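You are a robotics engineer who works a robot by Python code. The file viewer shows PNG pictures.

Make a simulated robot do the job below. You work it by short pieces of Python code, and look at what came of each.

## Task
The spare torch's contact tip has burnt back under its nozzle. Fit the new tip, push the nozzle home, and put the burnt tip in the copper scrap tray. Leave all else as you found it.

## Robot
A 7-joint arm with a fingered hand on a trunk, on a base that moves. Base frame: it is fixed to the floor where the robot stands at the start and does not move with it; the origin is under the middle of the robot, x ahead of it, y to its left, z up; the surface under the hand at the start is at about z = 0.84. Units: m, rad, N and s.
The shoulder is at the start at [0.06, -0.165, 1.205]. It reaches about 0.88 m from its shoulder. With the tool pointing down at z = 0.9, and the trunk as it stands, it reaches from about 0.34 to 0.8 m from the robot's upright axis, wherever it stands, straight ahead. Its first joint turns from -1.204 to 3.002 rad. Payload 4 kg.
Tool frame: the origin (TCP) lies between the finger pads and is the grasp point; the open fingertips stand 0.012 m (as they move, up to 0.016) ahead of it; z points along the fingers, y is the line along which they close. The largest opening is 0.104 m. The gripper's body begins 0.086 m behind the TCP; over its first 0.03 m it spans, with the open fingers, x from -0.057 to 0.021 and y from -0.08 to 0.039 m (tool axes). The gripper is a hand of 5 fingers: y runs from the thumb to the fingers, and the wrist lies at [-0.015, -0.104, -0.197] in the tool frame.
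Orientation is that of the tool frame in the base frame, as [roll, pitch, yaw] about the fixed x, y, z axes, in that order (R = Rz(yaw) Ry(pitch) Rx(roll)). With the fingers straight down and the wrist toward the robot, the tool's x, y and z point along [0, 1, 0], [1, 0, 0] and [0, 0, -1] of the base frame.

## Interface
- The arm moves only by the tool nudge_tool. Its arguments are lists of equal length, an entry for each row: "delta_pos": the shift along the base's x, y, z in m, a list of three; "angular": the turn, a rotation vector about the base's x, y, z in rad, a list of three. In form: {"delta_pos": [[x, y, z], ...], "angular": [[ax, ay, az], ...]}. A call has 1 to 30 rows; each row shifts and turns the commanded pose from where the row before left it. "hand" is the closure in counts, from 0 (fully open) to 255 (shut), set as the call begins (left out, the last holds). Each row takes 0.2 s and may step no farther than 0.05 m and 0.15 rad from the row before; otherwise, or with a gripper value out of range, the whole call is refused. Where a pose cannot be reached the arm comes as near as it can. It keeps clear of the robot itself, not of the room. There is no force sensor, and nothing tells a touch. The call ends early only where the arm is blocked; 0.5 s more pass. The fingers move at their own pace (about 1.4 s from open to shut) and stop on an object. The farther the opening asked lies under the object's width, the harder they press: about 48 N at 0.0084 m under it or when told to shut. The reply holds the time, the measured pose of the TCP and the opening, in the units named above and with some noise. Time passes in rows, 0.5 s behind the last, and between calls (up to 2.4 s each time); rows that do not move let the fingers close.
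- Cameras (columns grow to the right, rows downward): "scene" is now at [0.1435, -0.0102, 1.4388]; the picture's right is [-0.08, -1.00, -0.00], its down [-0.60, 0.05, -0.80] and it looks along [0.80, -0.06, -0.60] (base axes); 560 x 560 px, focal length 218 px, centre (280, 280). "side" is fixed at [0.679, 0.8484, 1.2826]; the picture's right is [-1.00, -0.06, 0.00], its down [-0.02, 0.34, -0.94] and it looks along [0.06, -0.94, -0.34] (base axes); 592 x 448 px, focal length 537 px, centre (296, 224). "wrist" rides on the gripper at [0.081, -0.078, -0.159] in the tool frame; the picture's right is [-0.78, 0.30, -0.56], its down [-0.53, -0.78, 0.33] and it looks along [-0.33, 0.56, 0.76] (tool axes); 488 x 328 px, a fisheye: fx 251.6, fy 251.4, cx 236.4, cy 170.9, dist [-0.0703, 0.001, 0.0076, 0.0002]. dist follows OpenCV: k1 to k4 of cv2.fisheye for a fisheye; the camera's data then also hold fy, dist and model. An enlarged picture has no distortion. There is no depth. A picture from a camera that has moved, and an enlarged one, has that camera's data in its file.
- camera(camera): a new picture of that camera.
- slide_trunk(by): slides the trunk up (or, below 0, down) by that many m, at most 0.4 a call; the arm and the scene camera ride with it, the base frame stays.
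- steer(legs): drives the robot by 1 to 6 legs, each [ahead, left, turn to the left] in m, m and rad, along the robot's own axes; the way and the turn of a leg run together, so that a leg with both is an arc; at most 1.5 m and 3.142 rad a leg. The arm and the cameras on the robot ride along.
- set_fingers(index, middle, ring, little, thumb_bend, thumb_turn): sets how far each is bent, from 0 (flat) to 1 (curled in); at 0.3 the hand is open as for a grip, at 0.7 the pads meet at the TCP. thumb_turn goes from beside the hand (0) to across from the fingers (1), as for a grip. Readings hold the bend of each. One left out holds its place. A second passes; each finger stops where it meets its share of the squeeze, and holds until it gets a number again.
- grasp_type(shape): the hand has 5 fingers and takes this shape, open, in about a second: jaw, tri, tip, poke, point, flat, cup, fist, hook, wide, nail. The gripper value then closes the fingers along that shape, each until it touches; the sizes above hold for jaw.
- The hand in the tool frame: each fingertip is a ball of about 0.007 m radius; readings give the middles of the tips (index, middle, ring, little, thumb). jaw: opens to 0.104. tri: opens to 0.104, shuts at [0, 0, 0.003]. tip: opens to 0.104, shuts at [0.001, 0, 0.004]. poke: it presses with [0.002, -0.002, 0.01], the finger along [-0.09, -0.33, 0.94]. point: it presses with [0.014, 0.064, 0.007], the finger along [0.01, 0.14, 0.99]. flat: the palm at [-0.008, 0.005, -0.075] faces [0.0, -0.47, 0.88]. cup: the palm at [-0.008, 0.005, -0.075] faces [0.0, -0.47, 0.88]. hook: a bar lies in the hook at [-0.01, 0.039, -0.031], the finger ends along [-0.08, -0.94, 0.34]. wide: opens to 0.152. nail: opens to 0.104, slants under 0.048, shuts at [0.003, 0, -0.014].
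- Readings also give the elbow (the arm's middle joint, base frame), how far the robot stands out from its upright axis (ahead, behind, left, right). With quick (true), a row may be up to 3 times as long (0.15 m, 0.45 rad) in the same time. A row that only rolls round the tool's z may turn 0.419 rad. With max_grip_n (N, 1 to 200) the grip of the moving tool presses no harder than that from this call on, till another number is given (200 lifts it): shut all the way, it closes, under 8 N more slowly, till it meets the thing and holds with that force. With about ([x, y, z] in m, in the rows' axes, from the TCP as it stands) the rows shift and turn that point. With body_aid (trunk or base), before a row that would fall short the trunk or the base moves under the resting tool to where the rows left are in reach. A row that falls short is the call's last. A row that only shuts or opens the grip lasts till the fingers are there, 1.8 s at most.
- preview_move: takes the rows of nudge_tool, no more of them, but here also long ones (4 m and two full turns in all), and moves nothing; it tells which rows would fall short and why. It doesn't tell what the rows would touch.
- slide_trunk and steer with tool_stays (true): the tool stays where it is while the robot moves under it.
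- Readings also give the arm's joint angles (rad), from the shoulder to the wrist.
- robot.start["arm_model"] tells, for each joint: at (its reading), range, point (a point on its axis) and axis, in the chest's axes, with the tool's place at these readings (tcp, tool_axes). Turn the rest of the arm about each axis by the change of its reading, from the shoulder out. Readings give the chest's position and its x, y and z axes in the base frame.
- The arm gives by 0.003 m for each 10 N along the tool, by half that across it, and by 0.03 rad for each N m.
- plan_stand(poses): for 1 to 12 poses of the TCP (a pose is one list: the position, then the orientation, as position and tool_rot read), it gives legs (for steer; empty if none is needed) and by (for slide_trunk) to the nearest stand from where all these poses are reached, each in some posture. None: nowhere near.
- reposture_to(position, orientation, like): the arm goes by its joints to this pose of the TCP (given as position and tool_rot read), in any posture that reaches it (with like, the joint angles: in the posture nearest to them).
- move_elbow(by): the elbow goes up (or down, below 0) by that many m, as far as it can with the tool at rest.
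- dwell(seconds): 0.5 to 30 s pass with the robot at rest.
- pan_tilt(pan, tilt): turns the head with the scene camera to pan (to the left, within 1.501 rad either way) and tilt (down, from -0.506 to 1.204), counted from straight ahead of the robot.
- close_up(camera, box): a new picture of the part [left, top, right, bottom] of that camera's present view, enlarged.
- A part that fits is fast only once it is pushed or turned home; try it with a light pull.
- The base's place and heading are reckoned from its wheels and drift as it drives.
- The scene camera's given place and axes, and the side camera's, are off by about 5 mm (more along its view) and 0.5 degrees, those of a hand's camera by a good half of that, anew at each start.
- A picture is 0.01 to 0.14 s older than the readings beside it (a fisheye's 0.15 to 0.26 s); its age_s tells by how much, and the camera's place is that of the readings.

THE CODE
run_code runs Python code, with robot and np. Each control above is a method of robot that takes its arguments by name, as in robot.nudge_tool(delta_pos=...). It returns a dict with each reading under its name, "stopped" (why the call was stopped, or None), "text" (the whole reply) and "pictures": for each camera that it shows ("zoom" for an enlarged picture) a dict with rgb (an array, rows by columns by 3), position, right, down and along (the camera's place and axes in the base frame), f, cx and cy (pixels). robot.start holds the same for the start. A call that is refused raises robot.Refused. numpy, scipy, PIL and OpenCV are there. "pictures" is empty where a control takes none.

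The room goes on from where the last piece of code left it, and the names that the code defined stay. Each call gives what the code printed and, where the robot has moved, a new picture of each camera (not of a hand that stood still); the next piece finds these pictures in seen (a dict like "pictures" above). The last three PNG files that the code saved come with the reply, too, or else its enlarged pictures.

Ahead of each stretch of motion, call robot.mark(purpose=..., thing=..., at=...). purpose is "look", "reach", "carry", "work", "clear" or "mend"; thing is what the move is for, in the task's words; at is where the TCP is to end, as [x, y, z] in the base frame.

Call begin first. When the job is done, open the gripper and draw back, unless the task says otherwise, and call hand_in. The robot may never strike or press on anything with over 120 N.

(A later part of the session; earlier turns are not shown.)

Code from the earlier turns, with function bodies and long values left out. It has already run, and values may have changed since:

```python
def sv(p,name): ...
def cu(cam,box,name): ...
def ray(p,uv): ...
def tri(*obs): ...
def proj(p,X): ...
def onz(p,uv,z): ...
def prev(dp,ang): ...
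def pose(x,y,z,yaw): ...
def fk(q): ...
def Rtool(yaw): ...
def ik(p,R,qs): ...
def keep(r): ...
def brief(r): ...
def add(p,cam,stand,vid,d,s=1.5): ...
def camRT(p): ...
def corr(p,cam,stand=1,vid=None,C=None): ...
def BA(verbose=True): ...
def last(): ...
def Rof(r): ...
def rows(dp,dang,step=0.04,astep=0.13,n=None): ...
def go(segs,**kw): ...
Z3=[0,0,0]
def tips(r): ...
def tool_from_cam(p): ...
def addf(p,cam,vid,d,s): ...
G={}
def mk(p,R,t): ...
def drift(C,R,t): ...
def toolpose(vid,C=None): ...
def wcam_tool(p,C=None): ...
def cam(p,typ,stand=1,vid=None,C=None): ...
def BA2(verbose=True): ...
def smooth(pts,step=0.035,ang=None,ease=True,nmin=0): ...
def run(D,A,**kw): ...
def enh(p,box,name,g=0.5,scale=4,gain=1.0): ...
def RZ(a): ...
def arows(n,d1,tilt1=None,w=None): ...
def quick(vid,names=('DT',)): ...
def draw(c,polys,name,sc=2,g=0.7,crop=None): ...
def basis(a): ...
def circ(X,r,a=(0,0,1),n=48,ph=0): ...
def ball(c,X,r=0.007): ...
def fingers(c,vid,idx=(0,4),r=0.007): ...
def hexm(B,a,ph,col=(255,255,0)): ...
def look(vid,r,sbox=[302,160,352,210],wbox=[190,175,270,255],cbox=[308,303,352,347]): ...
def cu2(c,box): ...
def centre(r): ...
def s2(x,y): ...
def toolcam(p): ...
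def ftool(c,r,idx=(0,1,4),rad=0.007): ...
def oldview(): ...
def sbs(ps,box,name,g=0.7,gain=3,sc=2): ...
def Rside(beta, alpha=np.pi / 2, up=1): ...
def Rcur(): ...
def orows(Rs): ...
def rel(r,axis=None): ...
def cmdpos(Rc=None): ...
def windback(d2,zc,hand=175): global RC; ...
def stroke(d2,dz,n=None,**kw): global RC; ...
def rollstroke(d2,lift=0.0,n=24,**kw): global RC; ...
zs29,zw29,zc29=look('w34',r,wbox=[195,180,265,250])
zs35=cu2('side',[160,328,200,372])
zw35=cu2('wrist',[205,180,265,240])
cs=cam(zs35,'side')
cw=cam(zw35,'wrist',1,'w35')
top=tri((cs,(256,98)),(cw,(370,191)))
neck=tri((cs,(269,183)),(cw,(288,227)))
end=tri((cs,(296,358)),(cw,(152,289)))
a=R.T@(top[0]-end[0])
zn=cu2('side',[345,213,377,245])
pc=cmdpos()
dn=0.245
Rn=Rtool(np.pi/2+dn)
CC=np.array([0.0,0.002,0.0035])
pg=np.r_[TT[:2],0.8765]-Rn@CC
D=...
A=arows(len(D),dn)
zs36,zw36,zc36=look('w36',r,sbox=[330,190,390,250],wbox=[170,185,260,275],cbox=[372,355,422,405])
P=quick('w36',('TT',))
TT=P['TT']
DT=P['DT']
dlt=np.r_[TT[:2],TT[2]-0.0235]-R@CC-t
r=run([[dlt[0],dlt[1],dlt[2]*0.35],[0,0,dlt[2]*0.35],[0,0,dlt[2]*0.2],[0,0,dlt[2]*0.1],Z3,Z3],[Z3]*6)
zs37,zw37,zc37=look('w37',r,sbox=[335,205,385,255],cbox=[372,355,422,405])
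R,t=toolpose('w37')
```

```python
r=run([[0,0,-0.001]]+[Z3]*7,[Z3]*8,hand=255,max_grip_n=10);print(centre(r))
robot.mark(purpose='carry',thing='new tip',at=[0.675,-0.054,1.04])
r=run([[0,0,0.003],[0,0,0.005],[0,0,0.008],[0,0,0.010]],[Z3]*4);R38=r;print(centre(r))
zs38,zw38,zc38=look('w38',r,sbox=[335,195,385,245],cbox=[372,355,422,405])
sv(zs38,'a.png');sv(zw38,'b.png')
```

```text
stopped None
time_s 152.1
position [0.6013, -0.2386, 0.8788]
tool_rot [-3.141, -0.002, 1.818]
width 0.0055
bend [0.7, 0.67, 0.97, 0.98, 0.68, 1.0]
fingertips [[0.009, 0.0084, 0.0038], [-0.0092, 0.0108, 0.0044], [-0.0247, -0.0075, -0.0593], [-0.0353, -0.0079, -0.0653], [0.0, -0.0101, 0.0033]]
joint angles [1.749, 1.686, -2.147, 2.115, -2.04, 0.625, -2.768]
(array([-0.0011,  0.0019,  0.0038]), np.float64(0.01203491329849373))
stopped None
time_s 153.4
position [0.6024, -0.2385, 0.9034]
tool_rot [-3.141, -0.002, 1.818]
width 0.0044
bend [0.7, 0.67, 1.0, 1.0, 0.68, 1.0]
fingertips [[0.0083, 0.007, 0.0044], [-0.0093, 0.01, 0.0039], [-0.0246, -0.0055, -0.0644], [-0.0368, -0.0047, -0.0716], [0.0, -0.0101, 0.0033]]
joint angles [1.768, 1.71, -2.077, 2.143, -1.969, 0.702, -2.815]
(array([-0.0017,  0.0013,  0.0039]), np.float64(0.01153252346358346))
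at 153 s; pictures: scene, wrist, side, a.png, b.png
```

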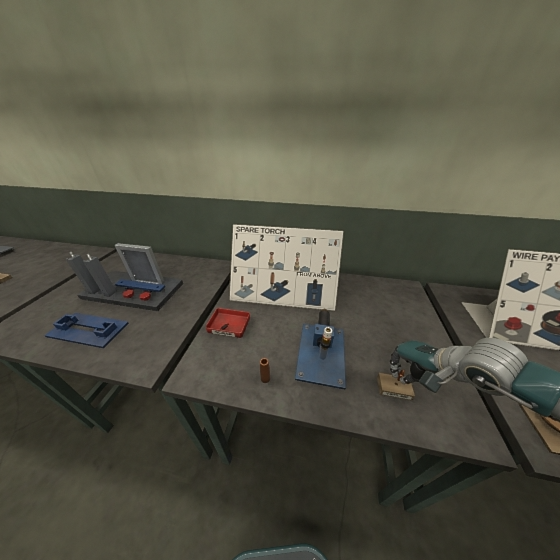

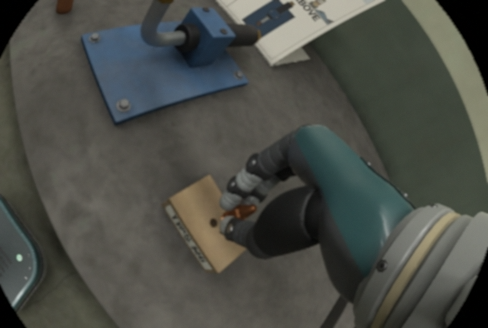

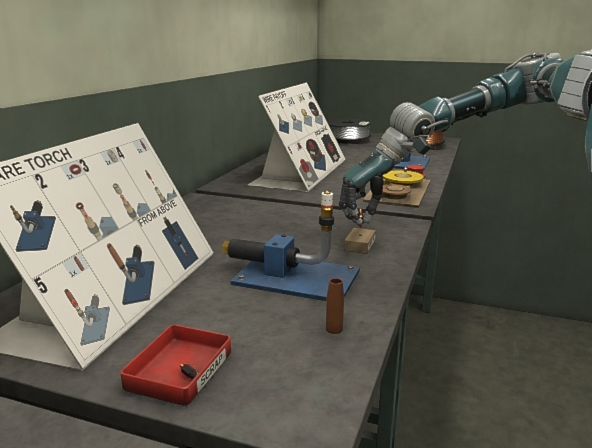

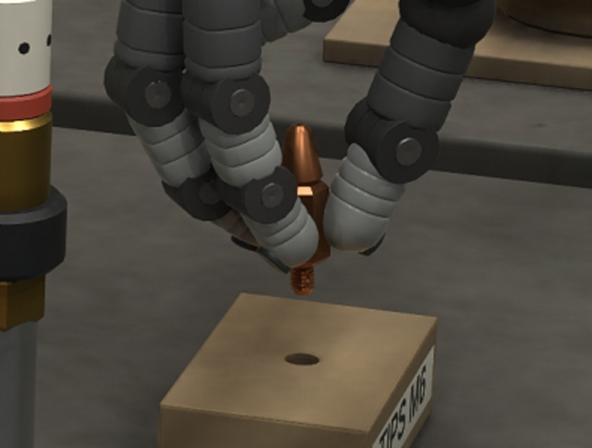

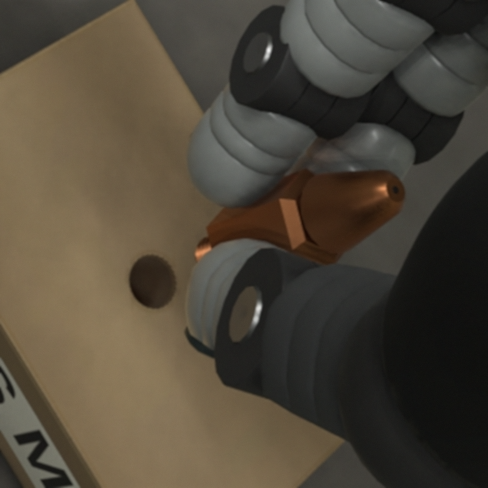

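```python
pc=cmdpos();dn=0.55;Rn=Rtool(np.pi/2+dn);CC=np.array([-0.001,0.0013,0.0035])
pg=np.r_[DT[:2],1.0425]-Rn@CC
D,_=smooth([pc,pc+[0.002,0.004,0.05],[0.62,-0.195,1.025],[0.655,-0.11,1.058],pg+[-0.003,-0.008,0.005],pg],step=0.03)
A=arows(len(D),dn);print(len(D),prev(D,A))
r=run(D+[Z3]*3,A+[Z3]*3);R39=r;RC=Rcur();print(centre(r))
zs39,zw39,zc39=look('w39',r,sbox=[305,158,350,203],wbox=[195,183,265,253],cbox=[310,302,348,340])
enh(zs39,[120,0,470,448],'a.png',0.7,2,1.4);enh(zw39,[0,0,488,488],'b.png',0.7,2,1.4);enh(zc39,[60,60,500,500],'c.png',0.7,2,1.4)
```

```text
13 every row is in reach
fingertips at the last pose, as now bent (base frame): [[0.676, -0.043, 1.042], [0.687, -0.056, 1.042], [0.683, -0.077, 1.111], [0.689, -0.087, 1.117], [0.666, -0.059, 1.043]]
stopped None
time_s 156.7
position [0.6748, -0.0534, 1.0456]
tool_rot [-3.141, 0.001, 2.121]
width 0.0023
bend [0.7, 0.67, 1.0, 1.0, 0.69, 1.0]
fingertips [[0.0083, 0.007, 0.0044], [-0.0093, 0.01, 0.0039], [-0.0256, -0.0045, -0.0646], [-0.0368, -0.0047, -0.0716], [-0.0001, -0.0109, 0.0038]]
joint angles [1.88, 1.185, -1.787, 2.14, -1.719, 0.979, -2.667]
(array([-0.0018,  0.0008,  0.004 ]), np.float64(0.011846623785769917))
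at 157 s; pictures: scene, wrist, side, a.png, b.png, c.png
```

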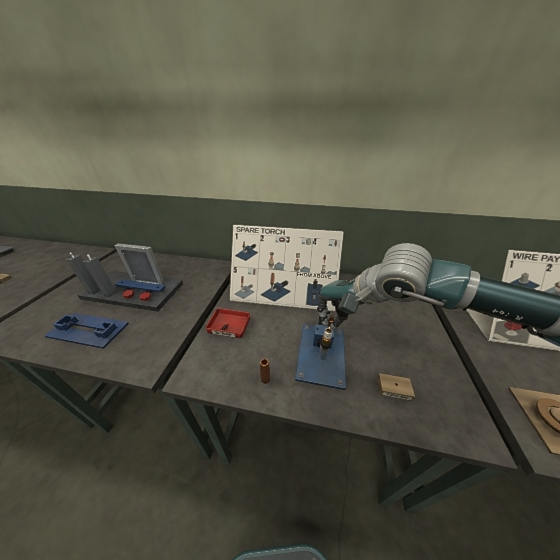

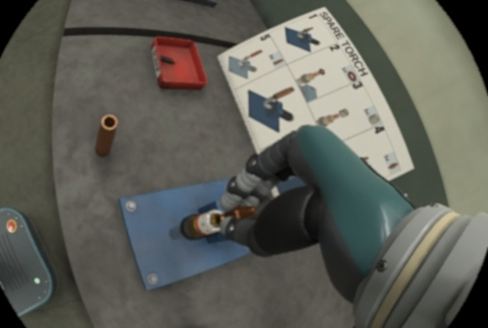

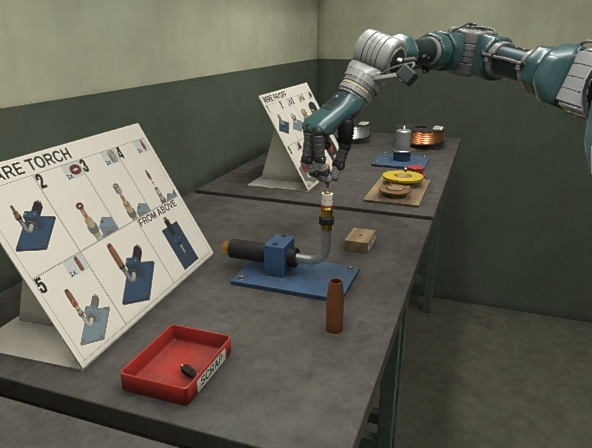

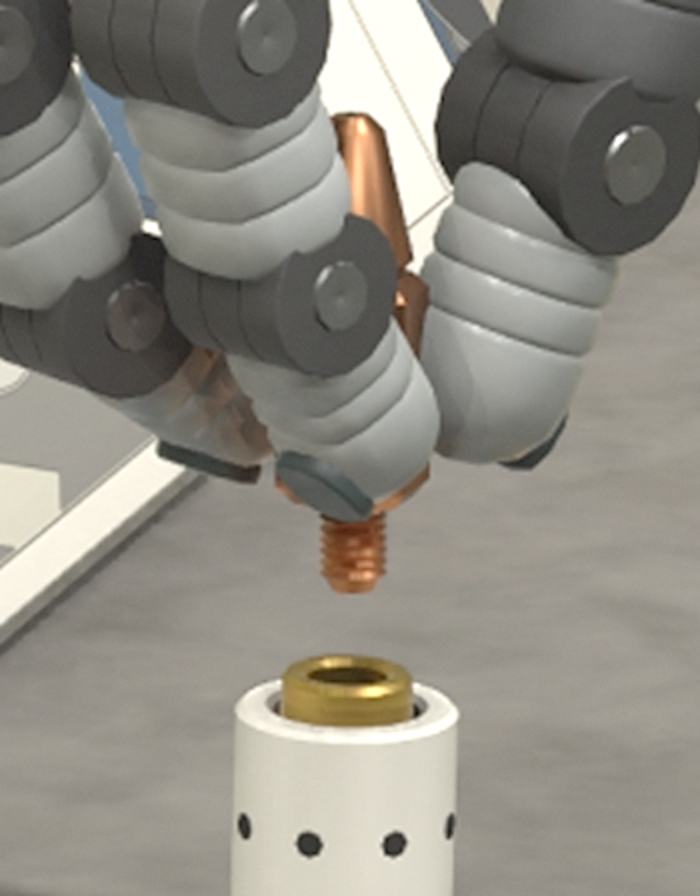

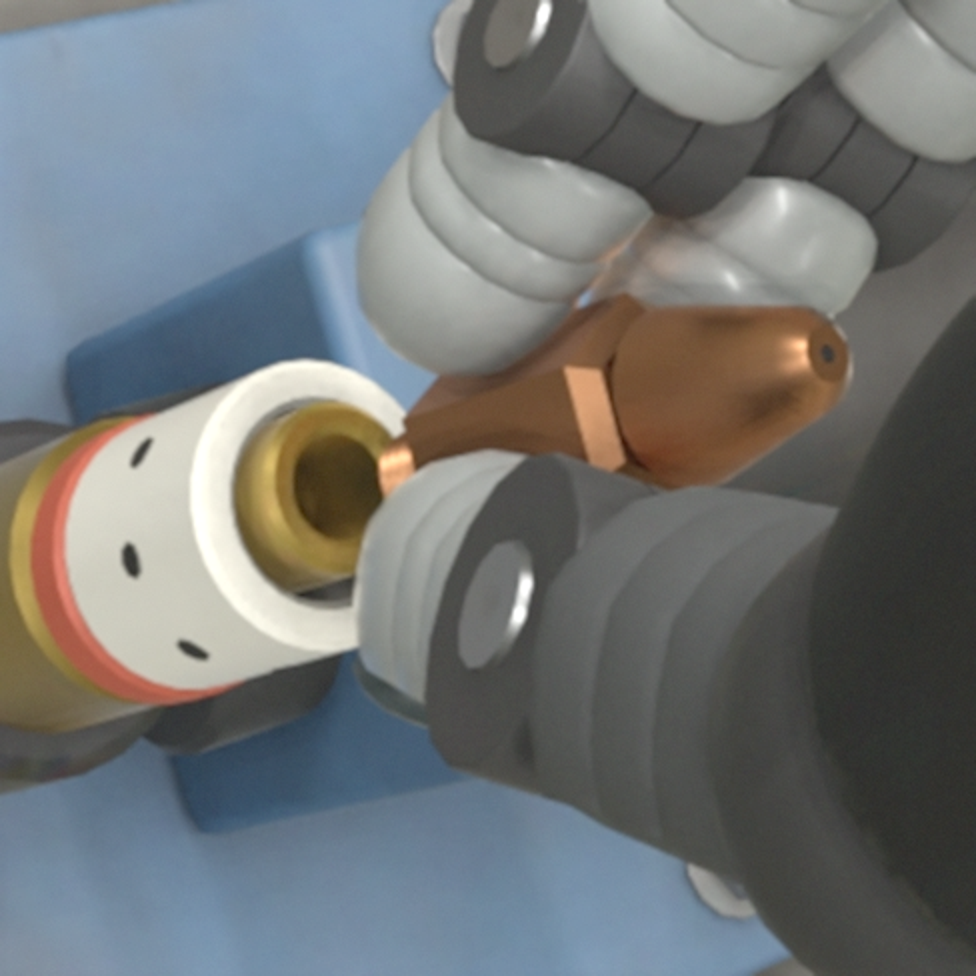

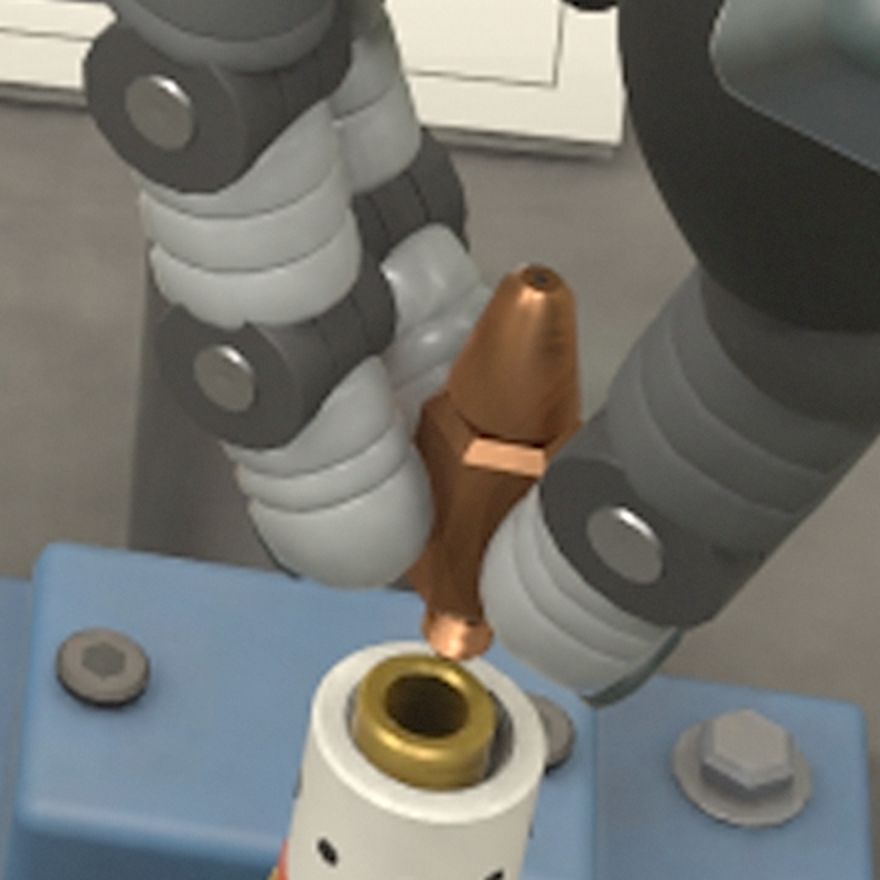

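```python
G['views']['w39']=np.zeros(6)
cs=cam(zs39,'side');cc=cam(zc39,'scene');cw=cam(zw39,'wrist',1,'w39')
hole=tri((cs,(293.5,337.5)),(cc,(274,412)));ring=tri((cs,(296.5,286)),(cc,(289.5,376)));top=tri((cs,(298.5,58.5)),(cc,(329.5,199.5)))
print(hole,ring,top);a=top[0]-ring[0];print(a,a/np.linalg.norm(a),'ring-hole',ring[0]-hole[0])
h2=tri((cs,(293.5,337.5)),(cw,(169,242.5)));t2=tri((cs,(298.5,58.5)),(cw,(413.5,177)));print(h2,t2,t2[0]-h2[0],top[0]-hole[0])
print(Rof(R39).T@(ring[0]-R39['position']))
```

```text
(array([ 0.6764, -0.0533,  1.016 ]), [0.0001, 0.0001]) (array([ 0.6762, -0.0546,  1.025 ]), [0.0, 0.0]) (array([ 0.6771, -0.0558,  1.0656]), [0.0001, 0.0001])
[ 0.001  -0.0011  0.0406] [ 0.0241 -0.0281  0.9993] ring-hole [-0.0002 -0.0014  0.0091]
(array([ 0.6766, -0.053 ,  1.0162]), [0.0002, 0.0002]) (array([ 0.6774, -0.0557,  1.0659]), [0.0005, 0.0005]) [ 0.0009 -0.0027  0.0497] [ 0.0008 -0.0025  0.0496]
[-0.0017  0.0005  0.0206]
at 157 s; pictures: none, as the robot has not moved
```

```python
robot.mark(purpose='work',thing='new tip',at=[0.675,-0.052,1.033])
r=run([[0.0002,0.0012,-0.003],[0,0,-0.003],Z3,Z3],[Z3]*4);R40=r;print(centre(r))
zs40,zw40,zc40=look('w40',r,sbox=[305,158,350,203],wbox=[195,183,265,253],cbox=[310,302,348,340])
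enh(zs40,[120,0,470,448],'a.png',0.7,2,1.4);enh(zc40,[60,60,500,500],'c.png',0.7,2,1.4)
```

```text
stopped None
time_s 157.6
position [0.6729, -0.0518, 1.0403]
tool_rot [3.14, 0.001, 2.121]
width 0.0061
bend [0.7, 0.68, 1.0, 1.0, 0.67, 1.0]
fingertips [[0.0091, 0.0069, 0.0029], [-0.0093, 0.01, 0.0039], [-0.0256, -0.0045, -0.0646], [-0.0368, -0.0047, -0.0716], [0.0007, -0.0108, 0.0028]]
joint angles [1.869, 1.183, -1.791, 2.145, -1.735, 0.97, -2.656]
(array([-0.0014,  0.001 ,  0.0032]), np.float64(0.011994061599591092))
at 158 s; pictures: scene, wrist, side, a.png, c.png
```

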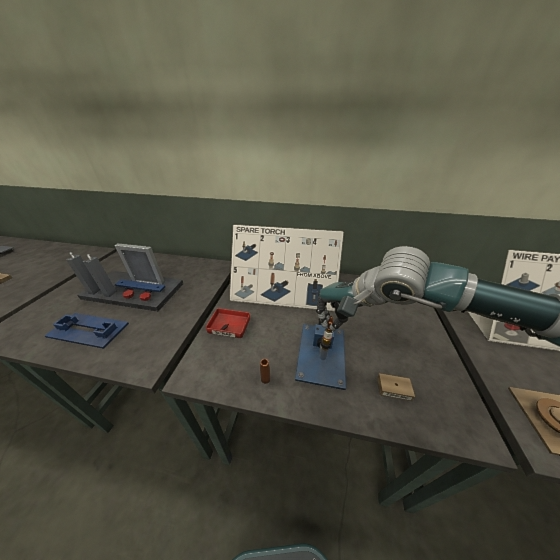

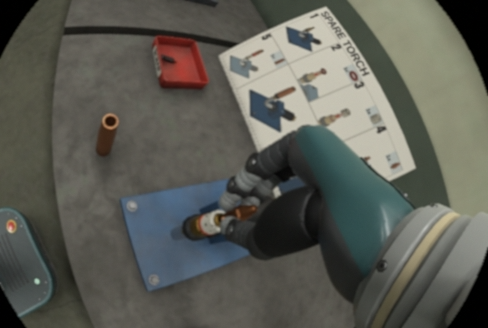

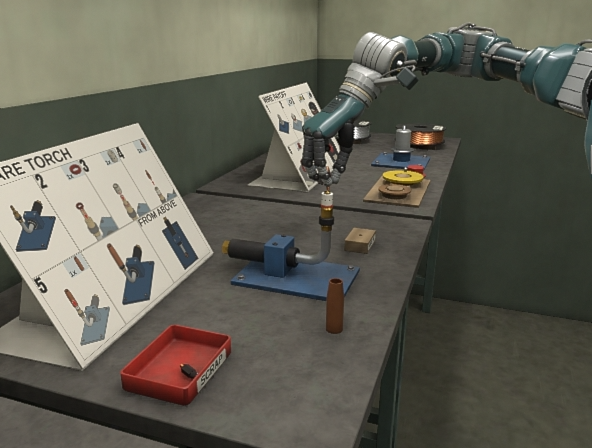

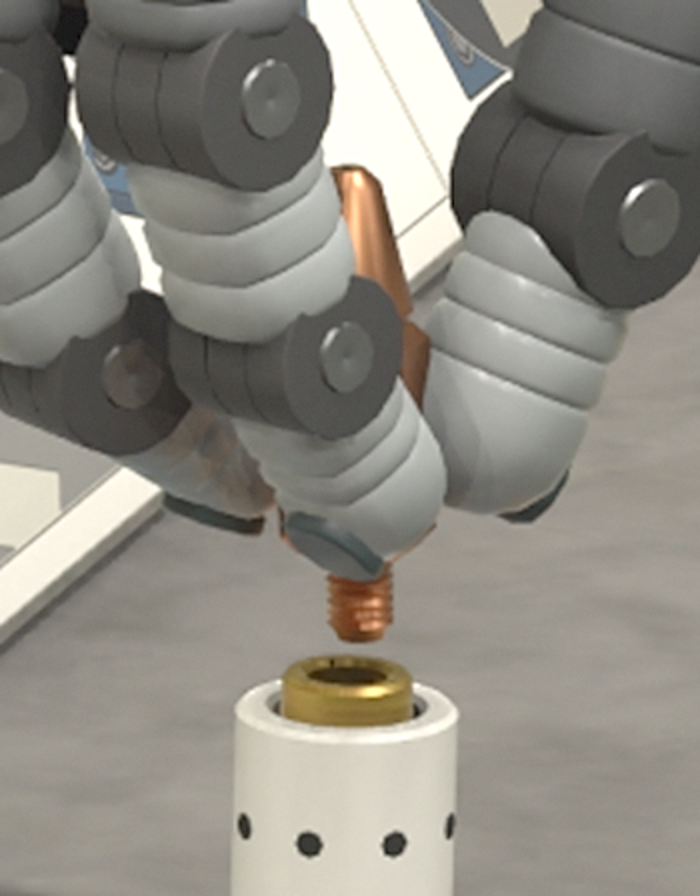

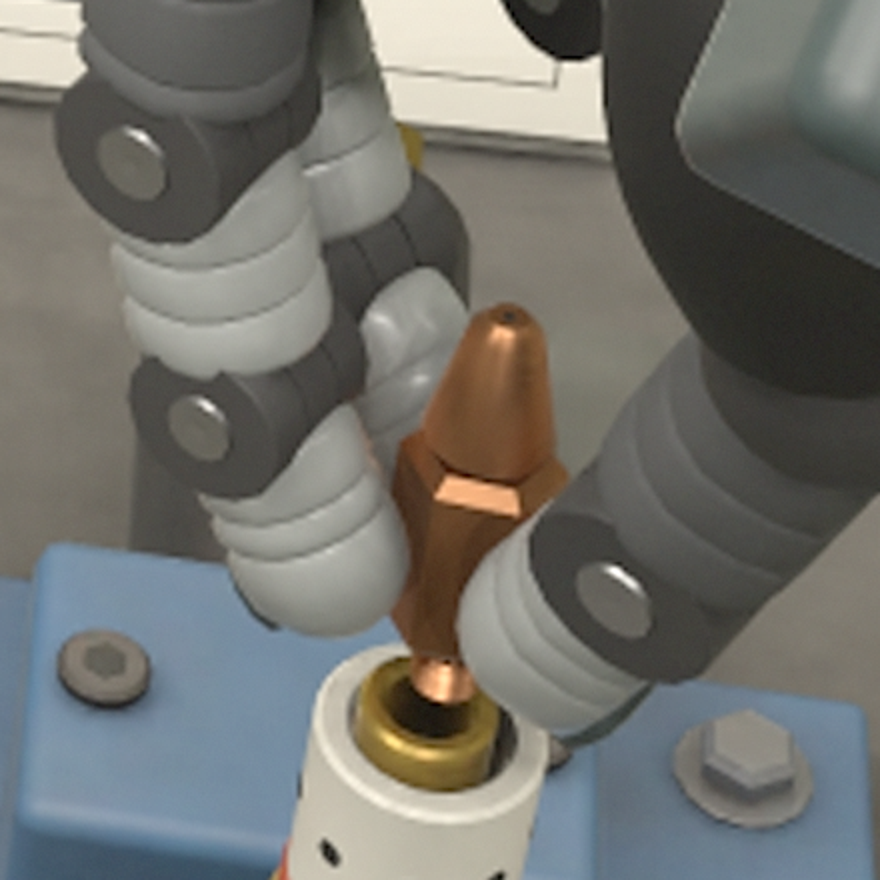

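```python
cs=cam(zs40,'side');cc=cam(zc40,'scene')
hole=tri((cs,(293.5,337.5)),(cc,(275,413)));ring=tri((cs,(300,310.5)),(cc,(283,398.5)));top=tri((cs,(297,84.5)),(cc,(314.5,218)))
print(hole,ring,top);a=top[0]-ring[0];print(a,a/np.linalg.norm(a),'ring-hole',ring[0]-hole[0])
e=hole[0]-ring[0]
r=run([[e[0]*0.9,e[1]*0.9,-0.001],[0,0,-0.002],Z3,Z3],[Z3]*4);R41=r;print(centre(r))
zs41,zw41,zc41=look('w41',r,sbox=[305,158,350,203],wbox=[195,183,265,253],cbox=[310,302,348,340])
enh(zs41,[120,0,470,448],'a.png',0.7,2,1.4);enh(zc41,[60,60,500,500],'c.png',0.7,2,1.4)
```

```text
(array([ 0.6763, -0.0534,  1.0159]), [0.0002, 0.0002]) (array([ 0.6753, -0.0539,  1.0207]), [0.0002, 0.0002]) (array([ 0.6773, -0.0539,  1.0614]), [0.0001, 0.0001])
[ 0.0019 -0.      0.0408] [ 0.0476 -0.001   0.9989] ring-hole [-0.001  -0.0004  0.0048]
stopped None
time_s 158.7
position [0.6752, -0.0537, 1.0377]
tool_rot [3.14, 0.001, 2.121]
width 0.0058
bend [0.7, 0.68, 1.0, 1.0, 0.67, 1.0]
fingertips [[0.0091, 0.0069, 0.0029], [-0.0093, 0.01, 0.0039], [-0.0256, -0.0045, -0.0646], [-0.0368, -0.0047, -0.0716], [0.0007, -0.0108, 0.0028]]
joint angles [1.862, 1.182, -1.792, 2.143, -1.744, 0.965, -2.655]
(array([-0.0014,  0.001 ,  0.0032]), np.float64(0.011994061599591092))
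at 159 s; pictures: scene, wrist, side, a.png, c.png
```

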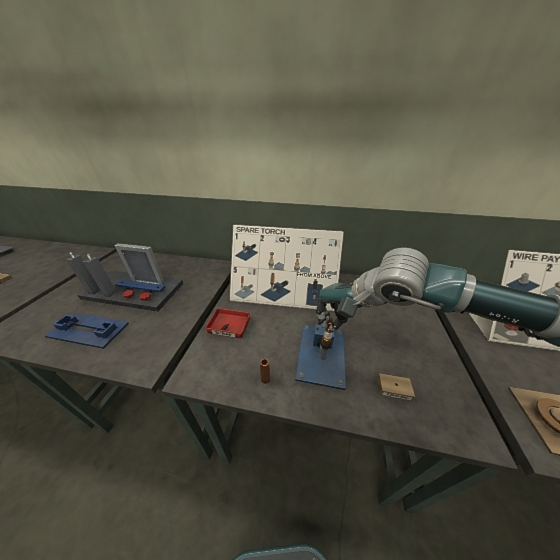

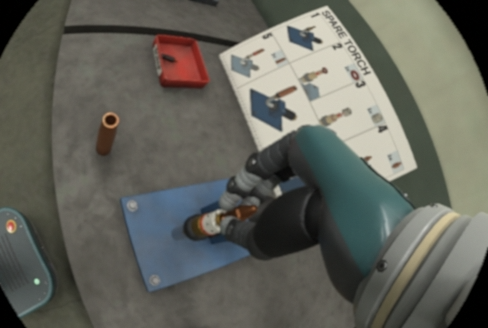

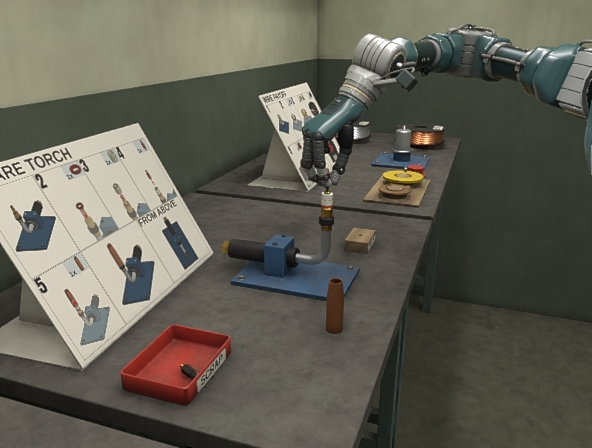

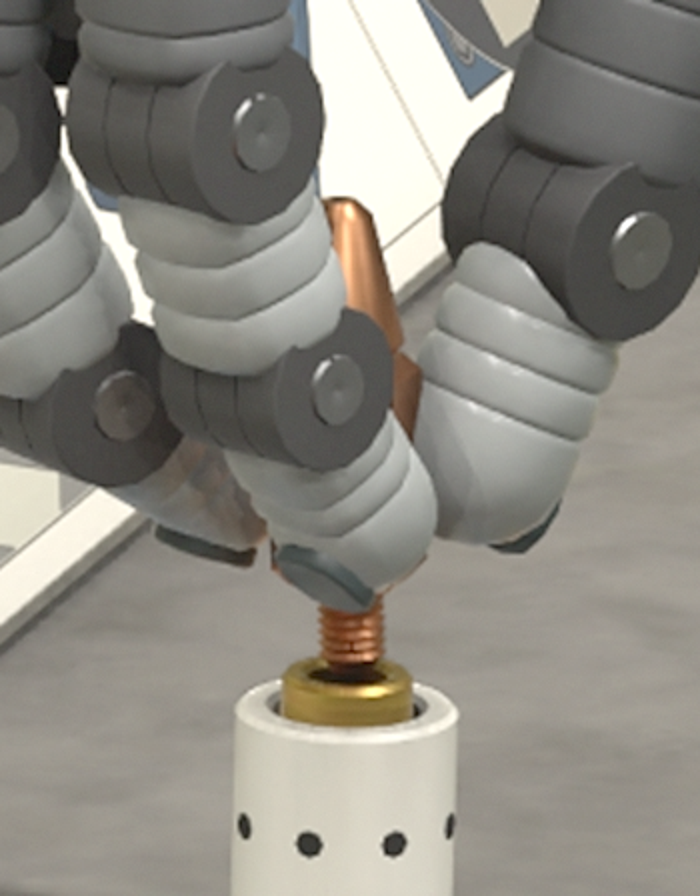

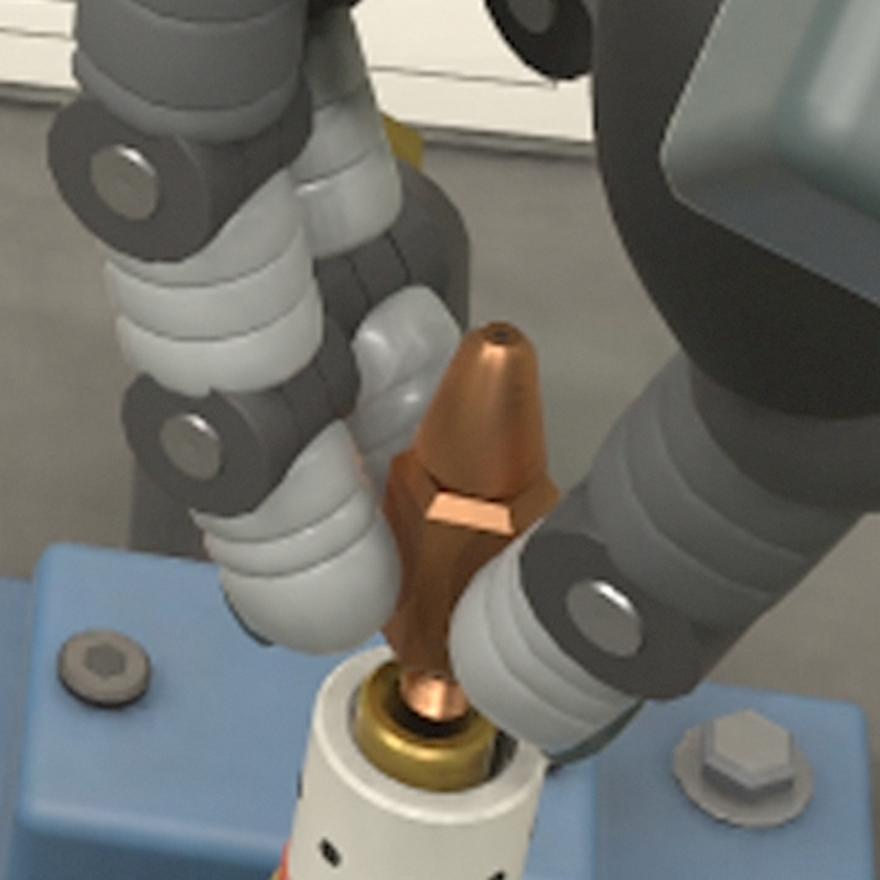

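```python
r=run([[0.0003,0,-0.002],[0,0,-0.002],[0,0,-0.0015],Z3],[Z3]*4);R42=r;print(centre(r))
zs42,zw42,zc42=look('w42',r,sbox=[305,158,350,203],wbox=[195,183,265,253],cbox=[310,302,348,340])
enh(zs42,[120,0,470,448],'a.png',0.7,2,1.4);enh(zc42,[60,60,500,500],'c.png',0.7,2,1.4)
```

```text
stopped None
time_s 159.8
position [0.6748, -0.0516, 1.0329]
tool_rot [3.14, 0.001, 2.123]
width 0.0044
bend [0.7, 0.69, 1.0, 1.0, 0.68, 1.0]
fingertips [[0.0082, 0.0069, 0.0032], [-0.0091, 0.0089, 0.0025], [-0.0256, -0.0045, -0.0646], [-0.0368, -0.0047, -0.0716], [0.0007, -0.0108, 0.0028]]
joint angles [1.852, 1.182, -1.796, 2.142, -1.754, 0.956, -2.653]
(array([-0.0013,  0.0005,  0.0028]), np.float64(0.011466258207743754))
at 160 s; pictures: scene, wrist, side, a.png, c.png
```

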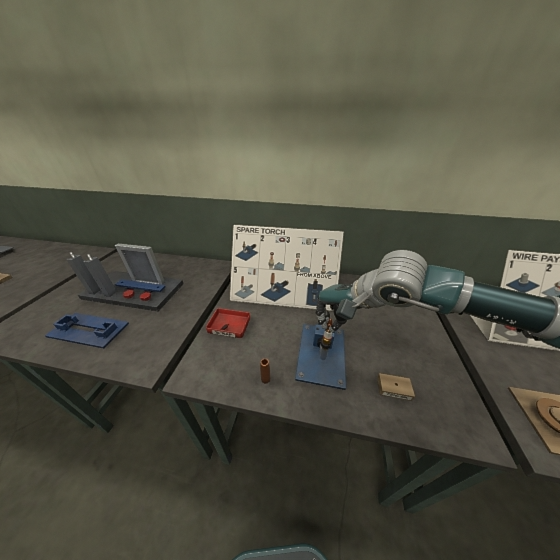

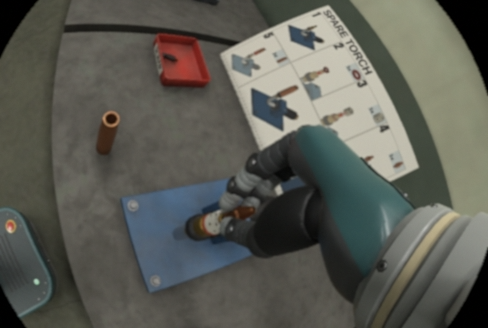

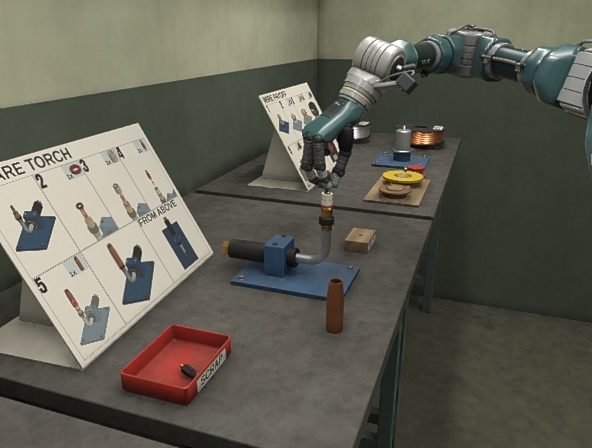

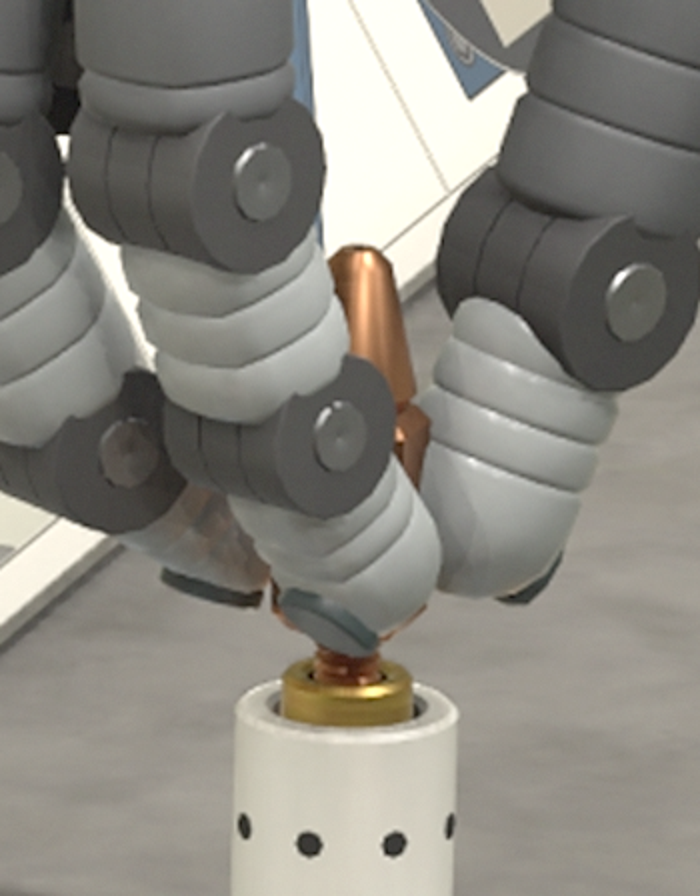

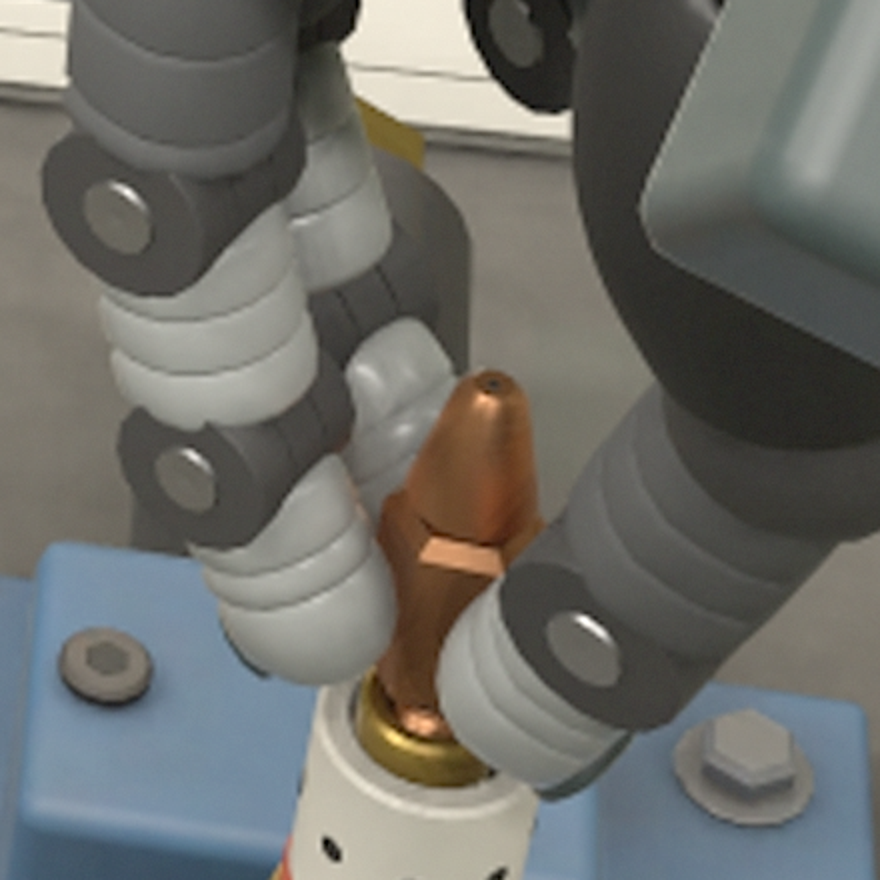

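```python
CC=np.array([-0.0012,0.0008,0.0035])
ab=(RC@CC).tolist();n=26;A=arows(n,0.55-5.236)
D=[[0,0,-0.0007]]+[Z3]*n;A=[Z3]+A
print(prev(D,A).split('\n')[0])
r=run(D,A,about=ab);RC=Rcur();R43=r
print(centre(r),np.array(r['position'])+Rof(r)@centre(r)[0])
zs43,zw43,zc43=look('w43',r,sbox=[305,158,350,203],wbox=[195,183,265,253],cbox=[310,302,348,340])
enh(zs43,[120,0,470,448],'a.png',0.7,2,1.4);sbs([zw42,zw43],[0,0,488,488],'b.png',0.7,1.4,1);enh(zc43,[60,60,500,500],'c.png',0.7,2,1.4)
```

```text
every row is in reach
stopped None
time_s 165.7
position [0.6751, -0.0538, 1.0319]
tool_rot [-3.137, -0.006, -3.114]
width 0.0051
bend [0.71, 0.69, 1.0, 1.0, 0.68, 1.0]
fingertips [[0.0082, 0.0069, 0.0032], [-0.0091, 0.0089, 0.0025], [-0.0256, -0.0045, -0.0646], [-0.0368, -0.0047, -0.0716], [0.0007, -0.0108, 0.0028]]
joint angles [2.086, 0.969, -2.182, 1.737, -0.716, 1.04, 1.97]
(array([-0.0013,  0.0005,  0.0028]), np.float64(0.011466258207743754)) [ 0.6764 -0.0533  1.0291]
at 166 s; pictures: scene, wrist, side, a.png, b.png, c.png
```

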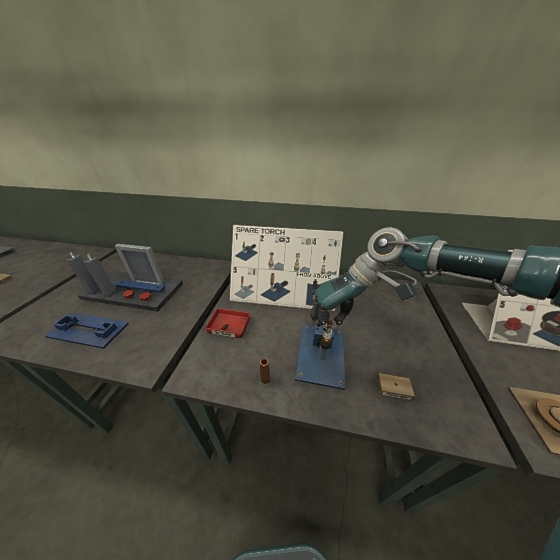

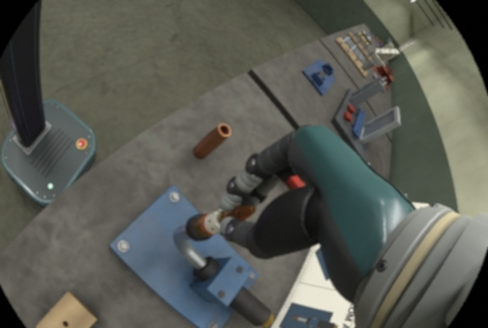

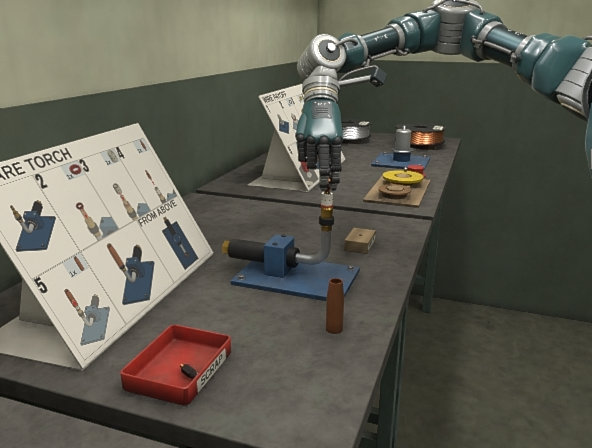

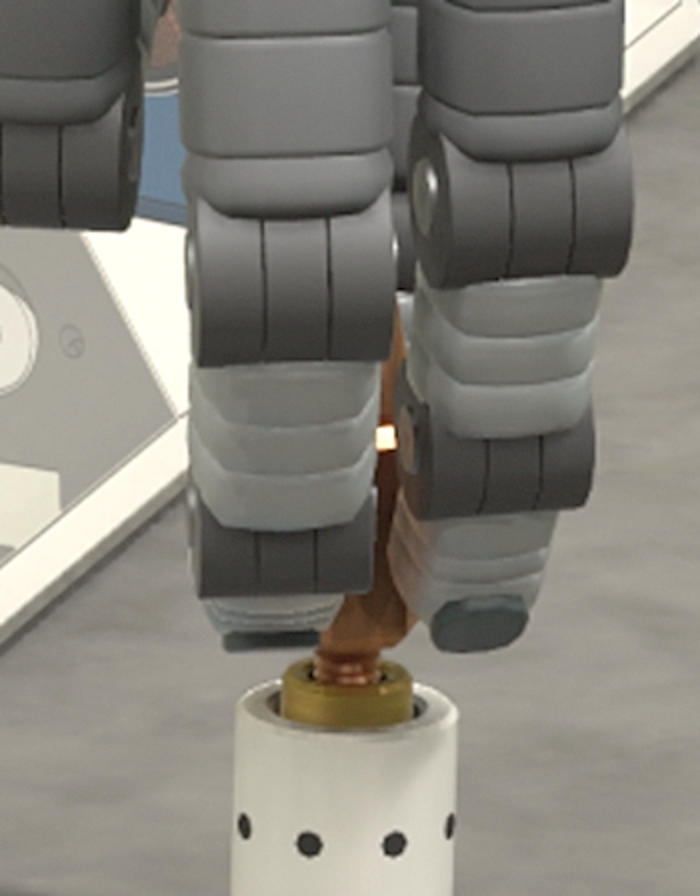

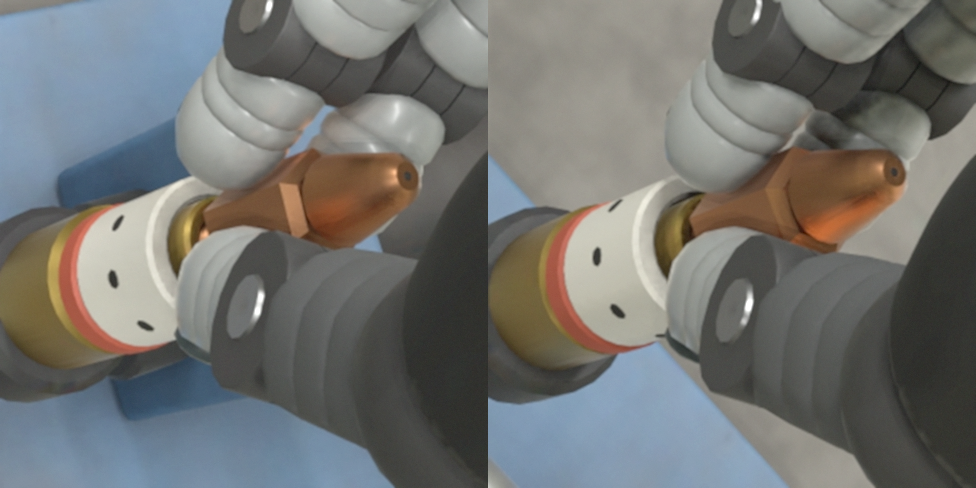

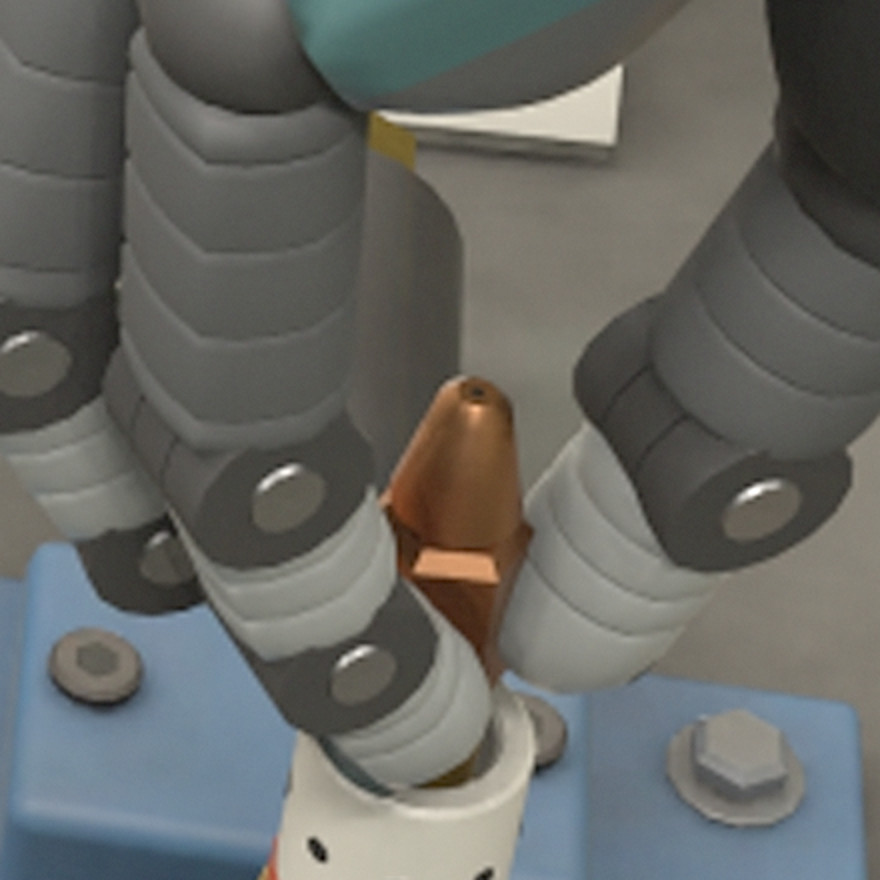

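```python
CC=np.array([-0.0003,0.0015,0.0035])
def tipheight():
    z=cu2('side',[305,158,350,203]);return z
robot.mark(purpose='reach',thing='new tip',at=[0.675,-0.054,1.032])
r=windback(0.55,1.0283);R44=r
print('axis in tool',Rof(r).T@(DT-np.array(r['position'])))
zs44,zw44,zc44=look('w44',r,sbox=[305,158,350,203],wbox=[195,183,265,253],cbox=[310,302,348,340])
enh(zs44,[120,0,470,448],'a.png',0.7,2,1.4)
G['views']['w44']=np.zeros(6);c=cam(zw44,'wrist',1,'w44')
draw(c,fingers(c,'w44',(0,1,4))+[(circ(DT,0.0097),(255,0,0))]+hexm(np.r_[DT[:2],1.019],[0,0,1],np.radians(61.5)),'b.png')
```

```text
stopped None
time_s 171.2
position [0.6743, -0.0541, 1.0313]
tool_rot [3.135, 0.0, 2.119]
width 0.0338
bend [0.58, 0.58, 0.95, 0.96, 0.57, 1.0]
fingertips [[0.0095, 0.0233, 0.0033], [-0.0089, 0.0235, 0.0043], [-0.0252, -0.007, -0.0562], [-0.0363, -0.0085, -0.0607], [-0.0002, -0.0233, 0.0023]]
joint angles [2.152, 1.141, -2.159, 2.147, -1.714, 0.813, -2.625]
axis in tool [-0.0005  0.0016  0.0187]
at 171 s; pictures: scene, wrist, side, a.png, b.png
```

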